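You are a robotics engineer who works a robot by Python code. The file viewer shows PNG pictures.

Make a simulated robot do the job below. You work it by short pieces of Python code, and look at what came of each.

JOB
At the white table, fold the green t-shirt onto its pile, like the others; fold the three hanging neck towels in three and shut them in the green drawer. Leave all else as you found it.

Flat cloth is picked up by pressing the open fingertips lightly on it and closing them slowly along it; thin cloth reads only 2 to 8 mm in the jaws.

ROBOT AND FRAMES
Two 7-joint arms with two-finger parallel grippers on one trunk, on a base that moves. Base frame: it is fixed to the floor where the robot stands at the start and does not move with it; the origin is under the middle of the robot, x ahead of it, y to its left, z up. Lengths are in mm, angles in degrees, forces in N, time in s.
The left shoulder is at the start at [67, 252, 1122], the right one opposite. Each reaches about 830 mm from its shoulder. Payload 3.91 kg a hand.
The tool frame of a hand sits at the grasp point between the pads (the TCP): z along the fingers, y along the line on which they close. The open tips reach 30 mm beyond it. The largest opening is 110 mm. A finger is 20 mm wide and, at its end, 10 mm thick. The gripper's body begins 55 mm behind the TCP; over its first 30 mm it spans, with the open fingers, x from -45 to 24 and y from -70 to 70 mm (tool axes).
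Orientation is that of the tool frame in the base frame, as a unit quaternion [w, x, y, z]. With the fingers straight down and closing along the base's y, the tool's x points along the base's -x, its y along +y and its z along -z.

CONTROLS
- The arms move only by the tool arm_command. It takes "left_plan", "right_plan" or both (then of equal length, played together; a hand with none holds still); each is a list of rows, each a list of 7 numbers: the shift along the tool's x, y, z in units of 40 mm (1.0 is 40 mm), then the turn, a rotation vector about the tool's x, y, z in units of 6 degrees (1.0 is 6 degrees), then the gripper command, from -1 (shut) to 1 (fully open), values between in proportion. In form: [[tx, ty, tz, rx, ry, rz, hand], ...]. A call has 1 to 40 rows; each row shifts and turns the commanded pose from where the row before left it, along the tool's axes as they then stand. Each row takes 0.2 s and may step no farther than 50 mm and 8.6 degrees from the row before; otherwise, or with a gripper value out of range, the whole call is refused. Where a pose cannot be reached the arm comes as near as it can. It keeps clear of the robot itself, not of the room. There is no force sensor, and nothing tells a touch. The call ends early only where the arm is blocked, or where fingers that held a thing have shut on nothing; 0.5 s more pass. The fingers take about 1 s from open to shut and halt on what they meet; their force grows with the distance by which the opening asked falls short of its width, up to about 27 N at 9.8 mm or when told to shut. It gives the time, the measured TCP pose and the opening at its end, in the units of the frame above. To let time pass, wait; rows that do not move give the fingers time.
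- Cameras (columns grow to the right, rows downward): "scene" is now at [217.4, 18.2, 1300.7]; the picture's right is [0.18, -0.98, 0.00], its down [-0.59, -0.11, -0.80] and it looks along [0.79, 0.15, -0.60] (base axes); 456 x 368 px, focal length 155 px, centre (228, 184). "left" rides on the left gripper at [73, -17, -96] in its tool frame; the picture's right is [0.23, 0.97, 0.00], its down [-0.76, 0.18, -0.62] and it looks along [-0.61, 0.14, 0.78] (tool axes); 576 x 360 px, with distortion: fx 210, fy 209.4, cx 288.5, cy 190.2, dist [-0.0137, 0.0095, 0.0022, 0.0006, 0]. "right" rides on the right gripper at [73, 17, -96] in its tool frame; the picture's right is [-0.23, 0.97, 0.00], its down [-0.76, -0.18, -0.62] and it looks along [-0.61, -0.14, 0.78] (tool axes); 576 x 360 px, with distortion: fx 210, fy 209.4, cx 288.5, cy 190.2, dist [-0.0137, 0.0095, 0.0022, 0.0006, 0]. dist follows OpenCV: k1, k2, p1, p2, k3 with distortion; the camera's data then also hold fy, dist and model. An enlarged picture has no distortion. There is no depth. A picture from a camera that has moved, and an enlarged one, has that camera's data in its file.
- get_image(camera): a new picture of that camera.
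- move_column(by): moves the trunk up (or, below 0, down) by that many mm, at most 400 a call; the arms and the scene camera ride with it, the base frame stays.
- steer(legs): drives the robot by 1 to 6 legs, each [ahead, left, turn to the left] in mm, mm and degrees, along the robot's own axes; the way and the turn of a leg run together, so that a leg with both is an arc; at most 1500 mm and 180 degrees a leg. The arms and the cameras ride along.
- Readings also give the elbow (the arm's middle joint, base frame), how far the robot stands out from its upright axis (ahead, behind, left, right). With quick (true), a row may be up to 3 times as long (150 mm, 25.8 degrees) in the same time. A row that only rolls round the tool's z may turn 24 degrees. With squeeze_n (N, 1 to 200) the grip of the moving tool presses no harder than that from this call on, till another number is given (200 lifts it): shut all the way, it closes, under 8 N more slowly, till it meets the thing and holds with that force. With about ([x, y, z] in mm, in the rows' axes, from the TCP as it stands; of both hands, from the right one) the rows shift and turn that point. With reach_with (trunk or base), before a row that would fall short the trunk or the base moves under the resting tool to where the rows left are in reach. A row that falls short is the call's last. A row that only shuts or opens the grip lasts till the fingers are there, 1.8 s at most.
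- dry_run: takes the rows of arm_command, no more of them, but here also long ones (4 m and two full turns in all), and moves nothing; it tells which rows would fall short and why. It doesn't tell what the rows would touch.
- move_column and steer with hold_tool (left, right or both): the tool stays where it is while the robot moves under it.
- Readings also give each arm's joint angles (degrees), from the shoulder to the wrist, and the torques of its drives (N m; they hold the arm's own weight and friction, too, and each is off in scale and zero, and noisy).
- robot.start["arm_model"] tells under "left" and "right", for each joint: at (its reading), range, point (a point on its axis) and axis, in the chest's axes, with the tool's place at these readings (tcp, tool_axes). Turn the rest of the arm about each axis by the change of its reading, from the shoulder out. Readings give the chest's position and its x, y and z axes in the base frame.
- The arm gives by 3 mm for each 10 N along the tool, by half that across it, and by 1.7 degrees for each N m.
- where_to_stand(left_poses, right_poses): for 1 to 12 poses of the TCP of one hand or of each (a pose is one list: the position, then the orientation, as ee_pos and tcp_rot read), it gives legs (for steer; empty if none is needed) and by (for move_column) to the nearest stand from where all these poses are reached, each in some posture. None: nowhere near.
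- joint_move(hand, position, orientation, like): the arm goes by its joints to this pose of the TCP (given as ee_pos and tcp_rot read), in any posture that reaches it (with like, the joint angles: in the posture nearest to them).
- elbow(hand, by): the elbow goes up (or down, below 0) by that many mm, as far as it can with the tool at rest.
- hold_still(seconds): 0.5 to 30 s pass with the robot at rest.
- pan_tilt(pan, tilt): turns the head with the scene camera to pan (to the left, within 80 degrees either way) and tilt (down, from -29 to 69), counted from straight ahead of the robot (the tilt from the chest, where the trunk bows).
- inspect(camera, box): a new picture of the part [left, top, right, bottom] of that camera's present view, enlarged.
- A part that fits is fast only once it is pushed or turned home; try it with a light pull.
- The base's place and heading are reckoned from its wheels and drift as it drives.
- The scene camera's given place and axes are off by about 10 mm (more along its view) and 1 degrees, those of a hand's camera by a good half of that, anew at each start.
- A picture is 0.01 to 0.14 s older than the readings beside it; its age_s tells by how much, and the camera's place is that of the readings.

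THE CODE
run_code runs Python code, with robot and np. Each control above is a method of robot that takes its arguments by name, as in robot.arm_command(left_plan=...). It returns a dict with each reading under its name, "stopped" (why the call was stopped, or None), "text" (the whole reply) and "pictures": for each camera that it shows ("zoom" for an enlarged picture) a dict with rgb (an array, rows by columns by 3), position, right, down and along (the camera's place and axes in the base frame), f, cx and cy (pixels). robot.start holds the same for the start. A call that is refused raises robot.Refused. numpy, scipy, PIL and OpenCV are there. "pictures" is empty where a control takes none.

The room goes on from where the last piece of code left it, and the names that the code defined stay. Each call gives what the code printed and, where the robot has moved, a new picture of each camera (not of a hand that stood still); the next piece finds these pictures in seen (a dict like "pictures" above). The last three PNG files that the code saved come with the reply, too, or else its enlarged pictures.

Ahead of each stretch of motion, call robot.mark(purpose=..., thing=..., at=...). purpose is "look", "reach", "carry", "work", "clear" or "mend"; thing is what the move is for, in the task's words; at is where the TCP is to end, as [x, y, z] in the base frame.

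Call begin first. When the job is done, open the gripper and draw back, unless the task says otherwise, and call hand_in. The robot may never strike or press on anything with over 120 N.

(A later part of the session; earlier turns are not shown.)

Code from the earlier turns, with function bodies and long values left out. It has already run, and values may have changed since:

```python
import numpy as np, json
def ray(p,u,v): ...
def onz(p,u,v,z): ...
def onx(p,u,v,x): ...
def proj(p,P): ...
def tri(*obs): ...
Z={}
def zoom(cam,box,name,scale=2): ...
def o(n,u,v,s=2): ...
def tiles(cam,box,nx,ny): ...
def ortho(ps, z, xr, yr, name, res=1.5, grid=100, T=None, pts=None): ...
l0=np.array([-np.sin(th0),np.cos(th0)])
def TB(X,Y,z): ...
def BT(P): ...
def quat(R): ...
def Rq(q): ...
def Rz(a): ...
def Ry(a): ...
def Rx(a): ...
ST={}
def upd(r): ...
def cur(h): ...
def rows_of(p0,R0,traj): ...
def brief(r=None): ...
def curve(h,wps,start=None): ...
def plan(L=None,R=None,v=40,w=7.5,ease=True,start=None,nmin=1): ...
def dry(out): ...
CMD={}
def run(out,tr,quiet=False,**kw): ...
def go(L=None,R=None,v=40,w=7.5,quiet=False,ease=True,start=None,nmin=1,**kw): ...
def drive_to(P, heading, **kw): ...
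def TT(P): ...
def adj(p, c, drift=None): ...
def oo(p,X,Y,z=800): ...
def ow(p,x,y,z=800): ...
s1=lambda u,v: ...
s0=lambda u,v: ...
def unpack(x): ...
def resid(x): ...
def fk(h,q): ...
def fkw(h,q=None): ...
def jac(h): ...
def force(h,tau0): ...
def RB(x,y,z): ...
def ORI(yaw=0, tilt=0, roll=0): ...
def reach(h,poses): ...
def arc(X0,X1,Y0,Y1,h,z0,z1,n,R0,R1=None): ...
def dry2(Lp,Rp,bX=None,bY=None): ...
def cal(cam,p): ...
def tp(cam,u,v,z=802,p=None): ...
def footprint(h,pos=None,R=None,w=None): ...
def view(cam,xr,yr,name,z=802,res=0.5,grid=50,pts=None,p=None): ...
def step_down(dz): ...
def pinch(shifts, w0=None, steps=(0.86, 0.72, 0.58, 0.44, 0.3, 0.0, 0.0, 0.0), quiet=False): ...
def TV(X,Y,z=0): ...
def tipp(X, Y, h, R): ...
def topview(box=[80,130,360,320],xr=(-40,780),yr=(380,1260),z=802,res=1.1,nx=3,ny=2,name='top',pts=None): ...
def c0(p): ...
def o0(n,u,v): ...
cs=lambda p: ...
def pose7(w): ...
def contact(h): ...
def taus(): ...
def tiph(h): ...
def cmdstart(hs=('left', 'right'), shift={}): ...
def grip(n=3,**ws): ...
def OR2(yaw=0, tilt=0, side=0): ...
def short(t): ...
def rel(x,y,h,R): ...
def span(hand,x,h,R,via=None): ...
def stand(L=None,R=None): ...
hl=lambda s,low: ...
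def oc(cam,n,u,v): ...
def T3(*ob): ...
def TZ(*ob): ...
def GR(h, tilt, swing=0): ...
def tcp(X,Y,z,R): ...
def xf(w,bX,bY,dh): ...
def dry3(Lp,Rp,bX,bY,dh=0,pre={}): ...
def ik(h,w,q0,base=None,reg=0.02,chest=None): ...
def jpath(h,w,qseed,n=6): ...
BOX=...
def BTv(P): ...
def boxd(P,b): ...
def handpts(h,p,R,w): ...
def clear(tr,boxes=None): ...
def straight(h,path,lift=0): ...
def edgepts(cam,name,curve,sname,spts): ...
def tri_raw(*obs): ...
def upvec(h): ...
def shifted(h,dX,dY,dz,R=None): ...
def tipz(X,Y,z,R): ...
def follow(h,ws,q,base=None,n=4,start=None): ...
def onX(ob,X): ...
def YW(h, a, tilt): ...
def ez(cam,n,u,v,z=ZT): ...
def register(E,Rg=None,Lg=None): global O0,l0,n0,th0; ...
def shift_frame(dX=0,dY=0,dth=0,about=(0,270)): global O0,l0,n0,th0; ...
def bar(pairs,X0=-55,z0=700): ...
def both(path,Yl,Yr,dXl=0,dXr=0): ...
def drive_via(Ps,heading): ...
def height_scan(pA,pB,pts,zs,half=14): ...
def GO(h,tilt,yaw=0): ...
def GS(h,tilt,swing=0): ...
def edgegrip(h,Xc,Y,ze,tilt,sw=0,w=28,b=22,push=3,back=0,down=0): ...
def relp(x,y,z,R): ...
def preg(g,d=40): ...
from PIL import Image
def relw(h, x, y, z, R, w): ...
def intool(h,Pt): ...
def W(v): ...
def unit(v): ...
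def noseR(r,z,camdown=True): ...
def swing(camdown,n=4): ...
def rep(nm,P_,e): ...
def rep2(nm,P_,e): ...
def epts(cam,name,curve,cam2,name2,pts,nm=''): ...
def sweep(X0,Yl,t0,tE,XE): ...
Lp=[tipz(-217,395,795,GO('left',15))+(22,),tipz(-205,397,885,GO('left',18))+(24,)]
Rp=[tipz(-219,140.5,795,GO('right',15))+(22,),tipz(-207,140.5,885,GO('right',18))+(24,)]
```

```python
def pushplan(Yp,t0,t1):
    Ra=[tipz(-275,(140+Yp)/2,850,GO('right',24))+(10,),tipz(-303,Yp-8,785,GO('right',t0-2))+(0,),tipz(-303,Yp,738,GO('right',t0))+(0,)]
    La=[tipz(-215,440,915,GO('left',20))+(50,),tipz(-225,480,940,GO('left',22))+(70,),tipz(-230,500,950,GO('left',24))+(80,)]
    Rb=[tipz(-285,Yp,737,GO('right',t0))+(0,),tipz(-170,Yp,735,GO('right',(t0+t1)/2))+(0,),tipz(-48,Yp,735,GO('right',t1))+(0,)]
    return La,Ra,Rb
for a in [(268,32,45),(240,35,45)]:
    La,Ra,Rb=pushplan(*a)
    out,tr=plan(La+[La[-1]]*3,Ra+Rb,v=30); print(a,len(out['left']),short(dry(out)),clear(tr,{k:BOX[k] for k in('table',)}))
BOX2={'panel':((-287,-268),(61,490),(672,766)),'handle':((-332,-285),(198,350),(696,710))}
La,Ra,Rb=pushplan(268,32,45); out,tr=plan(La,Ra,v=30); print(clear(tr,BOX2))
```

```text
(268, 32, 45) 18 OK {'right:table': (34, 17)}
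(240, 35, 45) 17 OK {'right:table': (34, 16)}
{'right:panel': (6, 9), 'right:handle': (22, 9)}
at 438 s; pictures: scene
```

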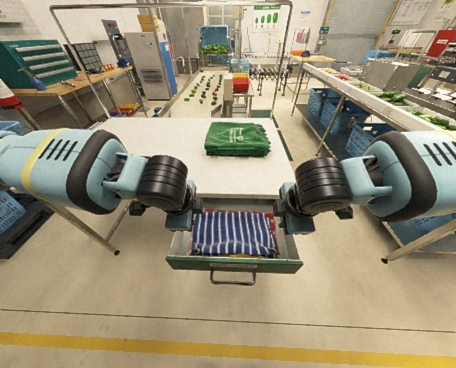

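```python
Yp=268
Ra=[tipz(-278,205,850,GO('right',24))+(10,),tipz(-309,Yp-8,785,GO('right',30))+(0,),tipz(-307,Yp,736,GO('right',33))+(0,)]
La=[tipz(-215,440,915,GO('left',20))+(50,),tipz(-225,480,940,GO('left',22))+(70,),tipz(-230,500,950,GO('left',24))+(80,)]
Rb=[tipz(-285,Yp,734,GO('right',35))+(0,),tipz(-170,Yp,732,GO('right',47))+(0,),tipz(-50,Yp,730,GO('right',58))+(0,)]
out,tr=plan(La+[La[-1]]*4,Ra+Rb+[tipz(-30,Yp,730,GO('right',58))+(0,)],v=30); d=dry(out); print(d,clear(tr,{'table':((-30,737),(-2,1237),(770,799))}))
if d.startswith('every'):
    robot.mark(purpose='reach',thing='green drawer',at=[float(v) for v in Ra[-1][0]])
    go(La,Ra,v=30,quiet=True); tau0=np.array(ST['right_joint torques'])
    robot.mark(purpose='work',thing='green drawer (push shut)',at=[float(v) for v in tipz(-35,Yp,730,GO('right',58))[0]])
    go(None,Rb,v=20); print(tiph('right'))
    zoom('scene',[150,160,310,288],'z1')
```

```text
every row is in reach {'right:table': (24, 18)}
right err [-3.  -4.7  2.1] ang 1.0
left [502.2 331.9 978. ] w 79.9 q [ 137.1   54.  -105.2  136.8   73.7  -79.1   -5.6] tau [ 9.7 -1.8  4.9 -0.7 -0.6  0.1 -0.1] elb [ 320.9  614.1 1187.8]
right [686.5 111.  748. ] w 0.0 q [ 104.7    7.2 -123.5   85.1   13.1  -70.3   29.5] tau [18.3 -3.1  8.3 -2.5 -1.6  1.6 -0.2] elb [ 502.  -145.9 1031. ]
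t 443.9 base [91.2, 84.1, 5.5] chest [139.1, 90.6, 1132.8] stopped None
[-53.3 263.1 -66.8]
at 444 s; pictures: scene, right, left, z1.png
```

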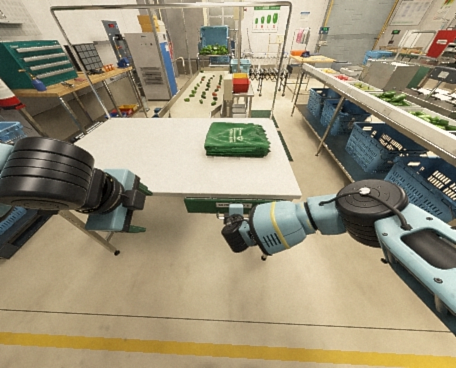

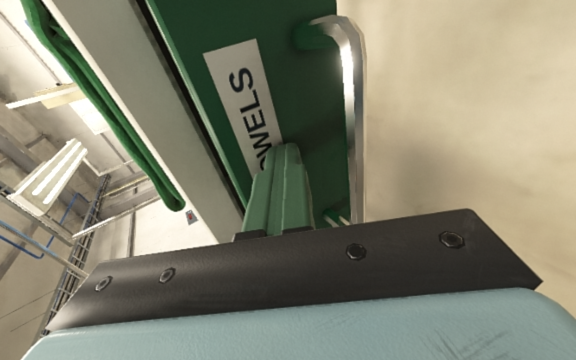

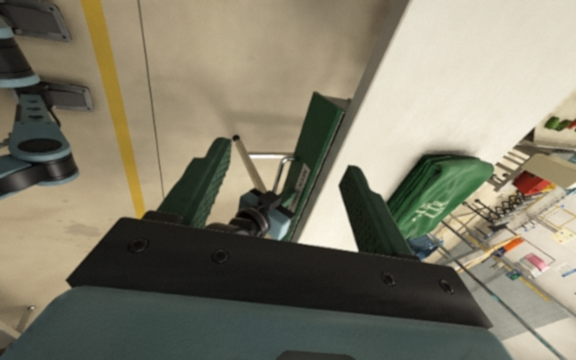

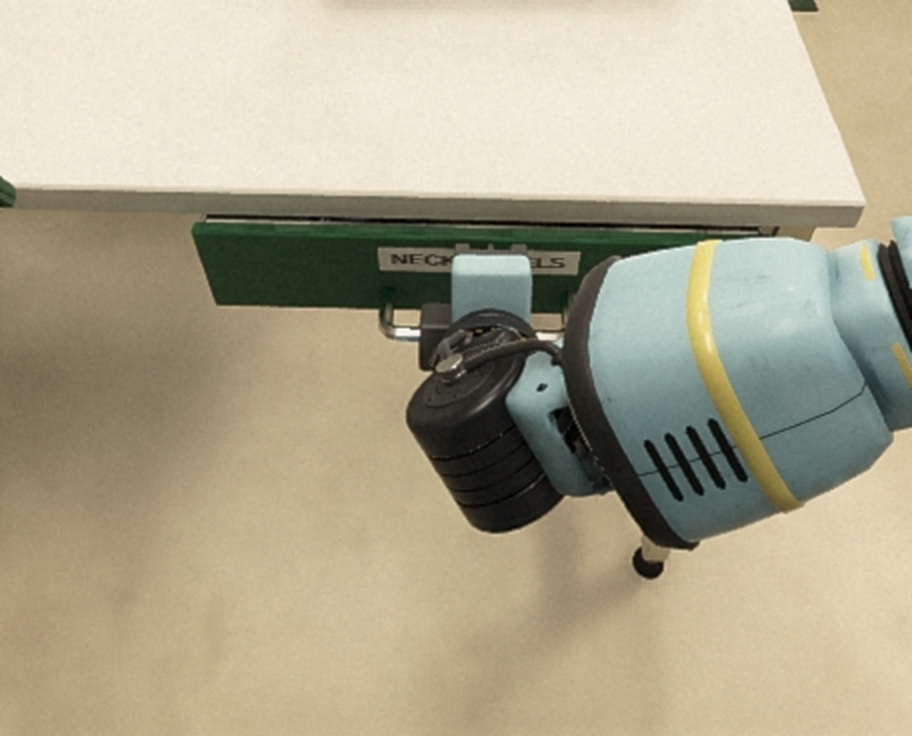

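```python
tau1=np.array(ST['right_joint torques'])
st={'right':CMD['right']}
go(None,[tipz(-27,266,730,GO('right',58))+(0,)],v=6,start={'right':(cur('right')[0]+TV(3,0,-1),cur('right')[1])})
print(tiph('right'),force('right',tau1))
zoom('left',[270,70,390,250],'zl'); zoom('scene',[150,160,310,288],'z1')
```

```text
right err [-13.   -2.1   1.7] ang 0.7
left [500.1 330.7 978.9] w 79.9 q [ 137.1   54.  -105.2  136.8   73.7  -79.1   -5.6] tau [ 9.2 -1.9  4.7 -0.9 -0.6  0.  -0.1] elb [ 320.9  614.1 1187.8]
right [699.5 113.5 747.6] w 0.0 q [ 104.3    6.8 -122.6   81.5   13.9  -67.    27.9] tau [24.8 -2.7 10.9 -7.1 -3.5  2.5 -0.2] elb [ 500.8 -143.1 1028.9]
t 445.1 base [90.8, 84.0, 5.5] chest [136.5, 89.8, 1132.9] stopped None
[-40.3 264.7 -67.4] [-20.2 -10.    3.7]
at 445 s; pictures: scene, right, zl.png, z1.png
```

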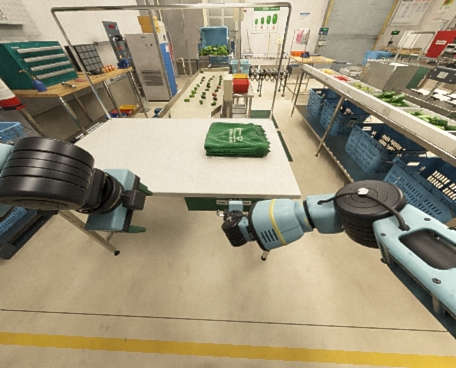

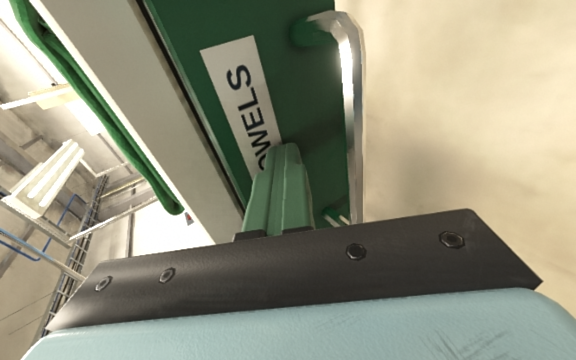

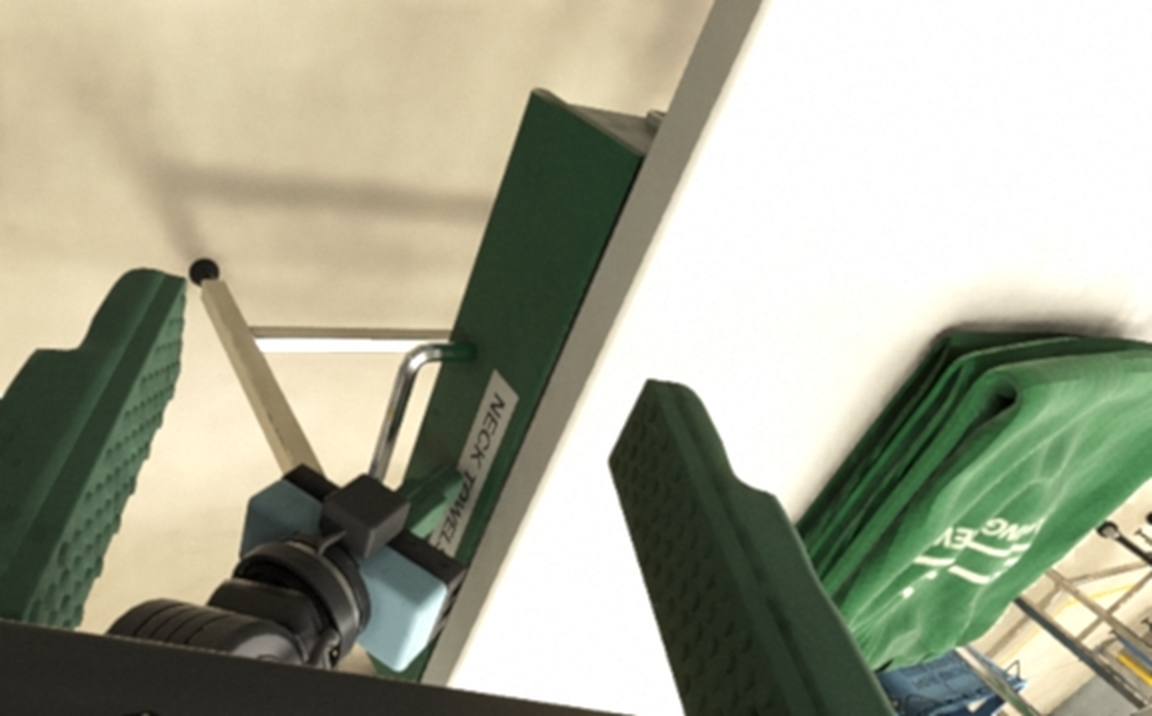

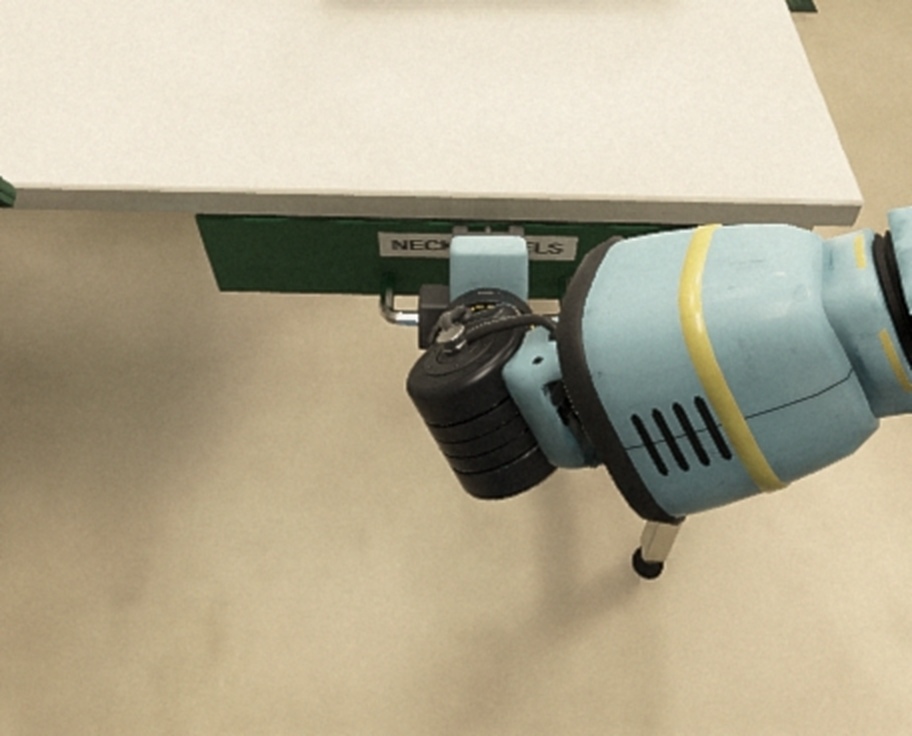

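```python
zoom('right',[60,0,380,200],'zr'); zoom('left',[300,80,370,150],'zl2')
print([k for k in Z.keys()])
```

```text
['pile', 'shirt', 'drawer', 'r1', 'l1', 'l2', 'tw1', 'tw3', 'down', 'pile1', 'pile1r', 'collar1', 'gl', 'gr', 'a', 'b', 'top', 'ty', 'ty2', 'gl2', 'd1', 'd2', 'd3', 'd4', 'd5', 'z1', 'zl', 'zr', 'z2', 'zl2', 'zr2', 'zs', 'zs2', 'zs3', 'zl0']
at 445 s; pictures: zr.png, zl2.png
```

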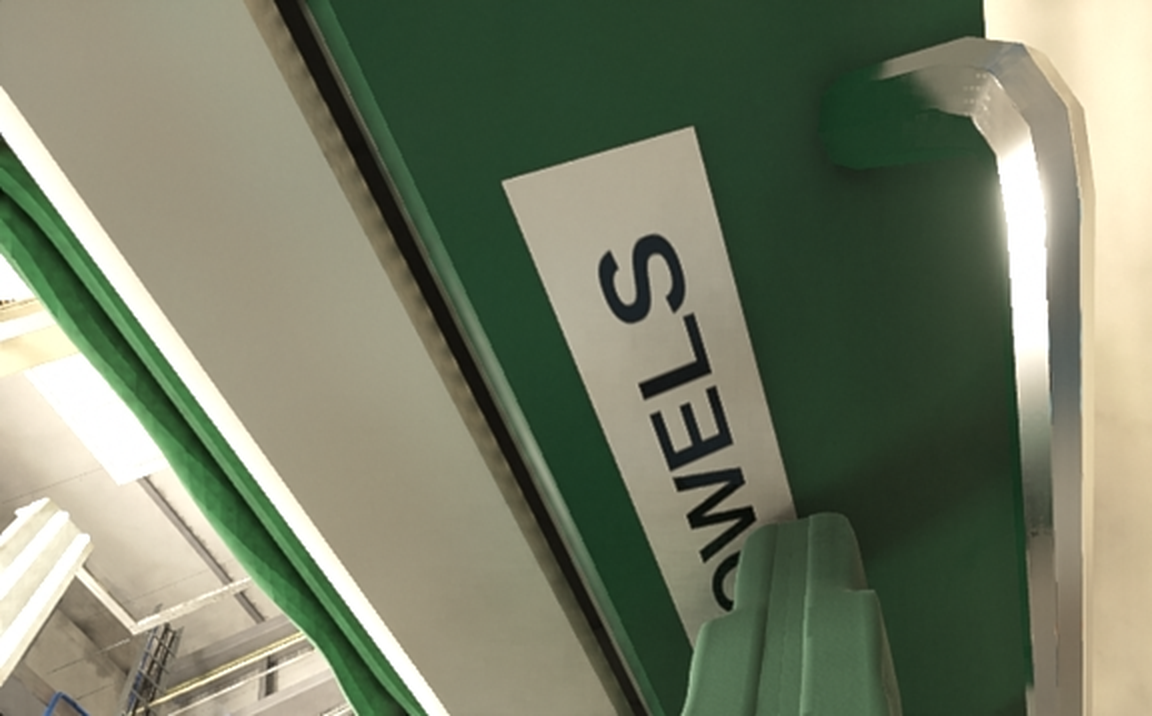

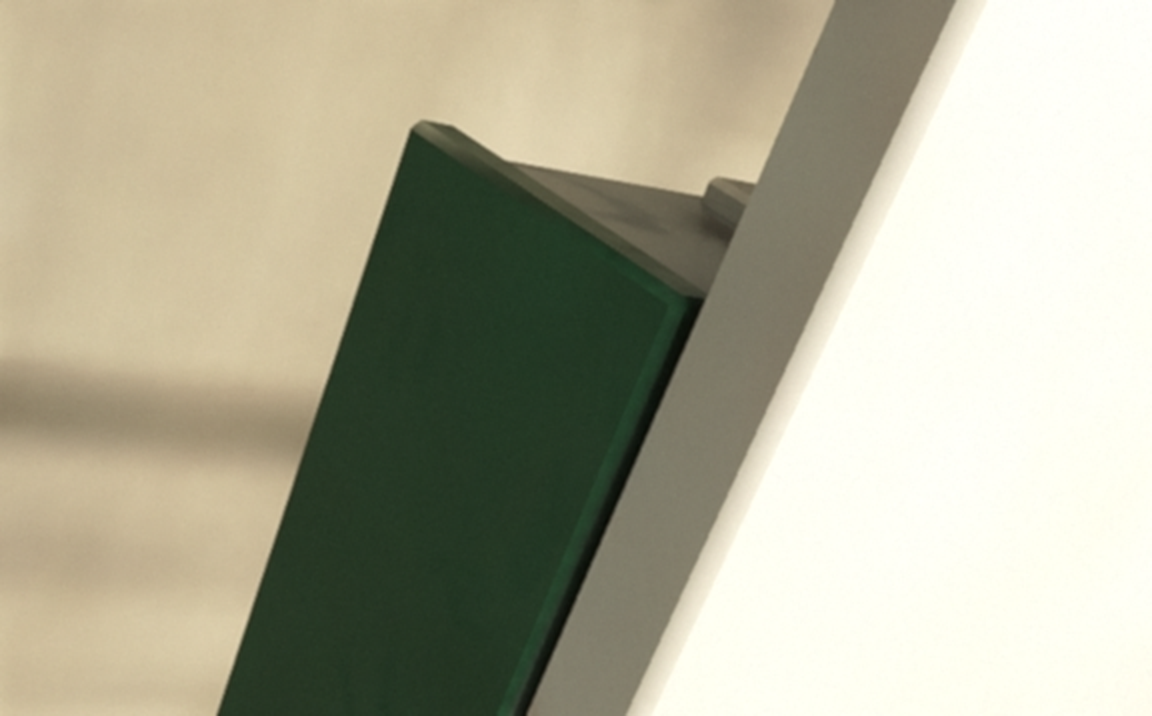

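```python
def line_plane(cam,name,p1,p2):
    o1,d1=ray(*oc(cam,name,*p1)); o2,d2=ray(*oc(cam,name,*p2)); n=np.cross(d1,d2); return n/np.linalg.norm(n),o1
def edge(a,b_,Y=300):
    (n1,o1),(n2,o2)=a,b_; l=np.r_[l0,0]
    return BT(np.linalg.solve(np.array([n1,n2,l]),[n1@o1,n2@o2,l@TB(0,Y,0)]))
print('panel top-front',edge(line_plane('right','zr',(329,0),(660,716)),line_plane('left','zl2',(668,310),(497,716))))
print('table low-front',edge(line_plane('right','zr',(243,0),(618,716)),line_plane('left','zl2',(835,0),(524,716))))
print('table top-front',edge(line_plane('right','zr',(0,88),(446,716)),line_plane('left','zl2',(955,0),(625,716))))
for k in ('drawer','d1','d2','d3'):
    print(k,BT(Z[k]['position']))
ims=[Image.fromarray(Z[k]['rgb']) for k in ('drawer','d1','d2','d3')]
W_=max(i.width for i in ims); H_=max(i.height for i in ims); M=Image.new('RGB',(2*W_,2*H_))
for j,i in enumerate(ims): M.paste(i,((j%2)*W_,(j//2)*H_))
M.save('old.png')
```

```text
panel top-front [-43.5 300.  770.8]
table low-front [-43.2 300.  777. ]
table top-front [-41.1 300.  799.9]
drawer [-554.   210.3 1300.7]
d1 [-560.4  476.8 1288.4]
d2 [-560.5  476.8 1288.5]
d3 [-336.7  196.7  996.7]
at 445 s; pictures: old.png
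```

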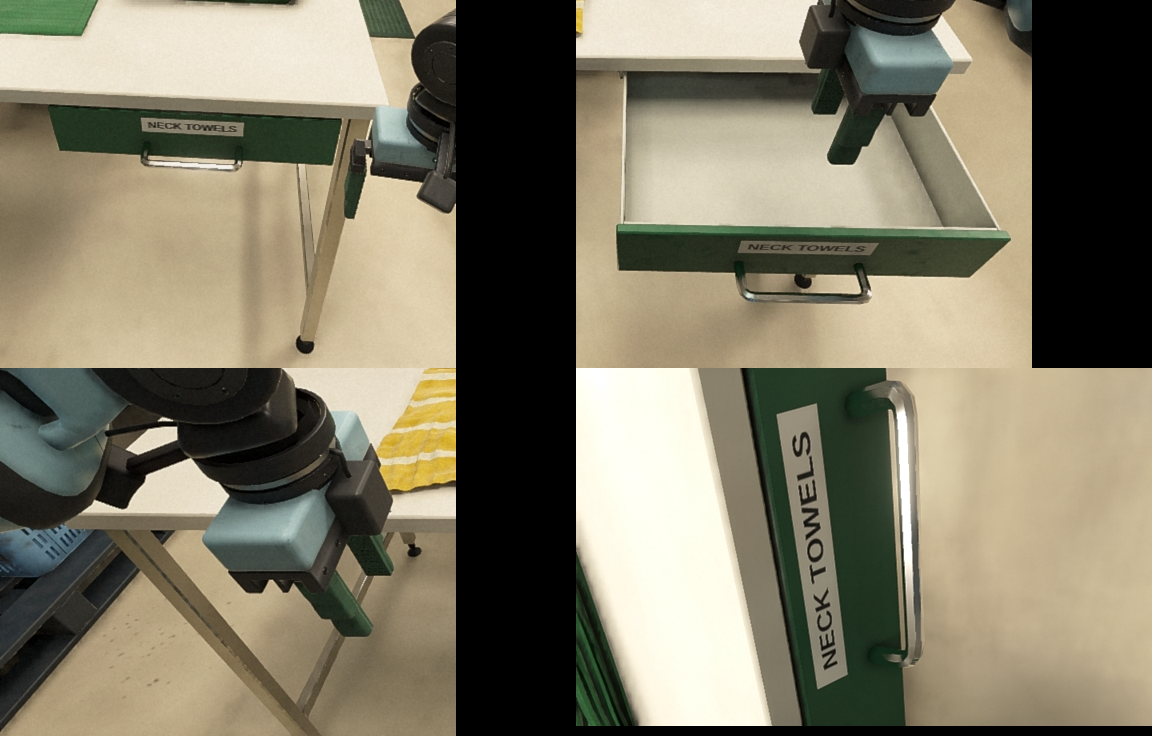

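```python
Ra=[tipz(-90,262,762,GO('right',55))+(0,),tipz(-170,180,860,GO('right',38))+(50,),tipz(-230,70,950,GO('right',24))+(100,)]
out,tr=plan(None,Ra,v=32); d=dry(out); print(d,clear(tr,{'table':((-35,737),(-2,1237),(770,799)),'handle':((-82,-35),(198,350),(696,710))}))
if d.startswith('every'):
    robot.mark(purpose='clear',thing='green drawer',at=[float(v) for v in Ra[-1][0]])
    run(out,tr)
    zoom('scene',[160,170,320,270],'z1'); zoom('scene',[190,105,290,175],'z2'); zoom('scene',[30,0,330,230],'z3')
```

```text
every row is in reach {'right:table': (25, 0), 'right:handle': (19, 0)}
right err [17.5  0.6 -5.4] ang 1.8
left [503.3 332.5 977.4] w 79.9 q [ 137.1   54.  -105.1  136.8   73.8  -79.1   -5.6] tau [ 9.7 -2.2  4.8 -0.4 -0.6 -0.1 -0.1] elb [ 320.9  614.1 1187.8]
right [557.3 -95.  972. ] w 100.2 q [ 144.    55.5 -114.7  134.5   74.1  -71.7   -9.5] tau [12.1 -1.7  6.6 -1.4 -0.1  0.1 -0.1] elb [ 399.  -398.  1203.9]
t 448.0 base [91.2, 84.1, 5.5] chest [140.6, 91.4, 1132.4] stopped None
at 448 s; pictures: scene, right, left, z1.png, z2.png, z3.png
```

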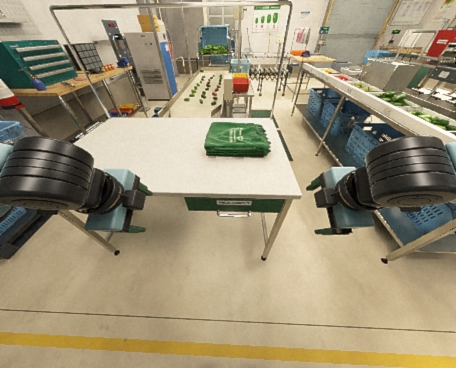

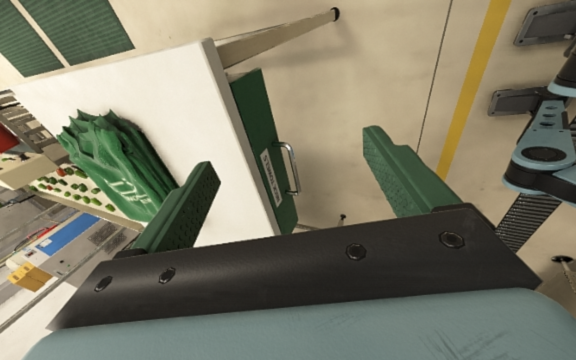

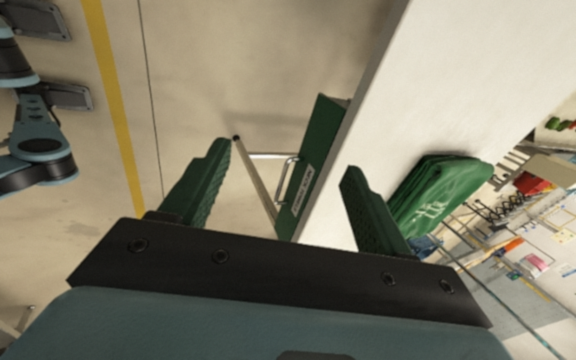

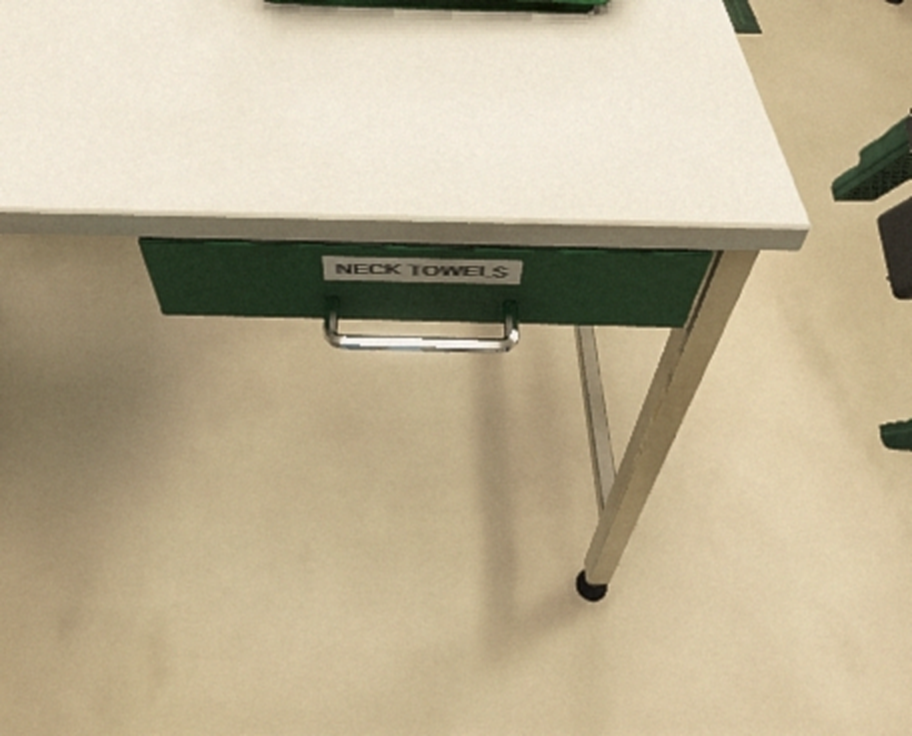

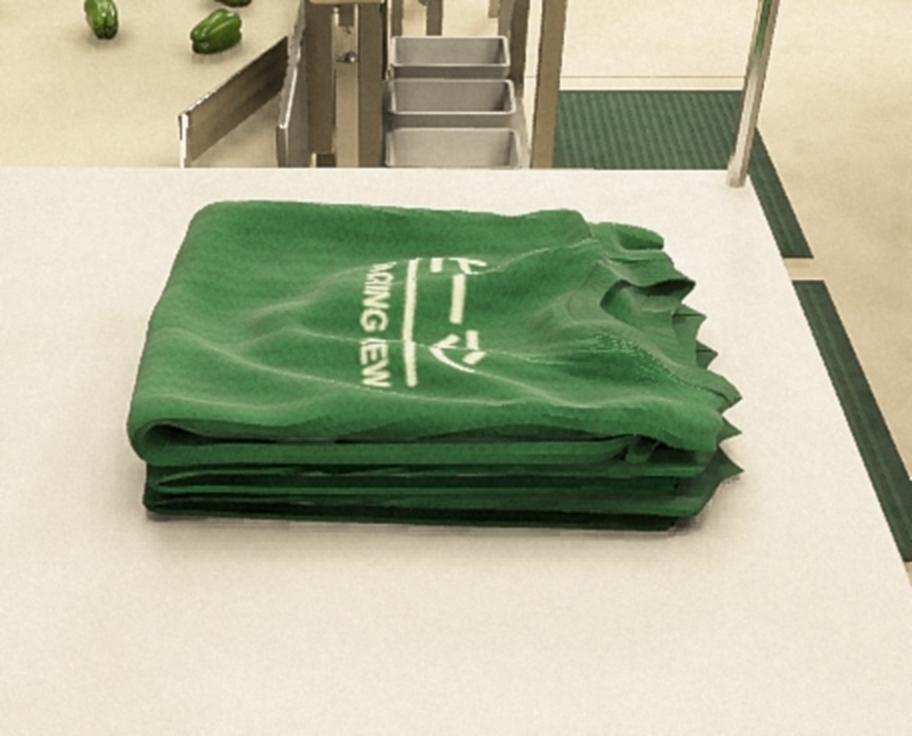

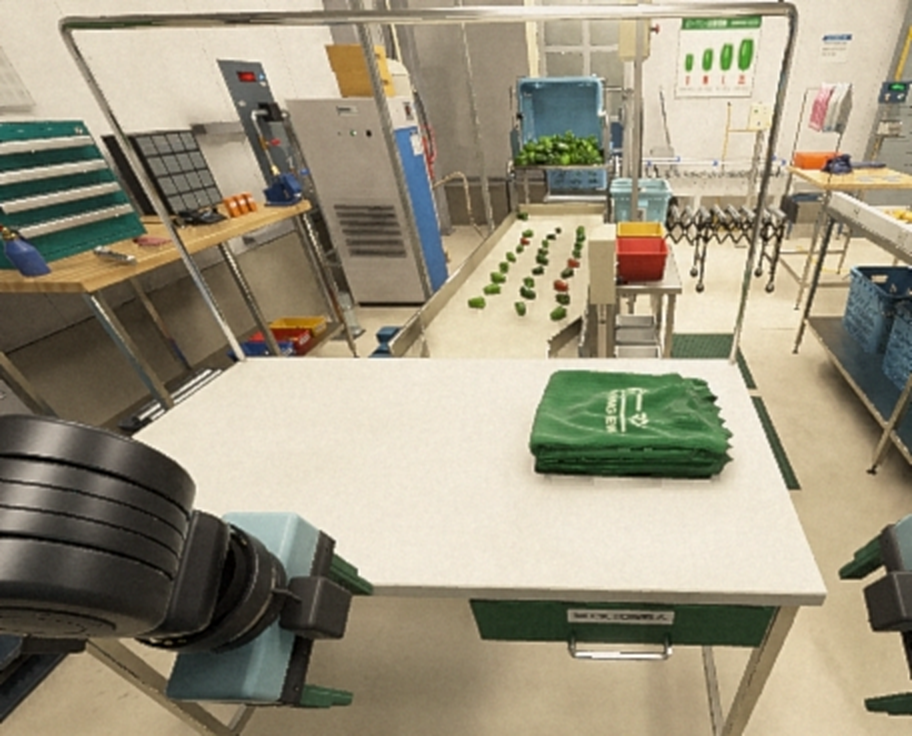

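Request:
hand_in()

```text
Handed in.
```

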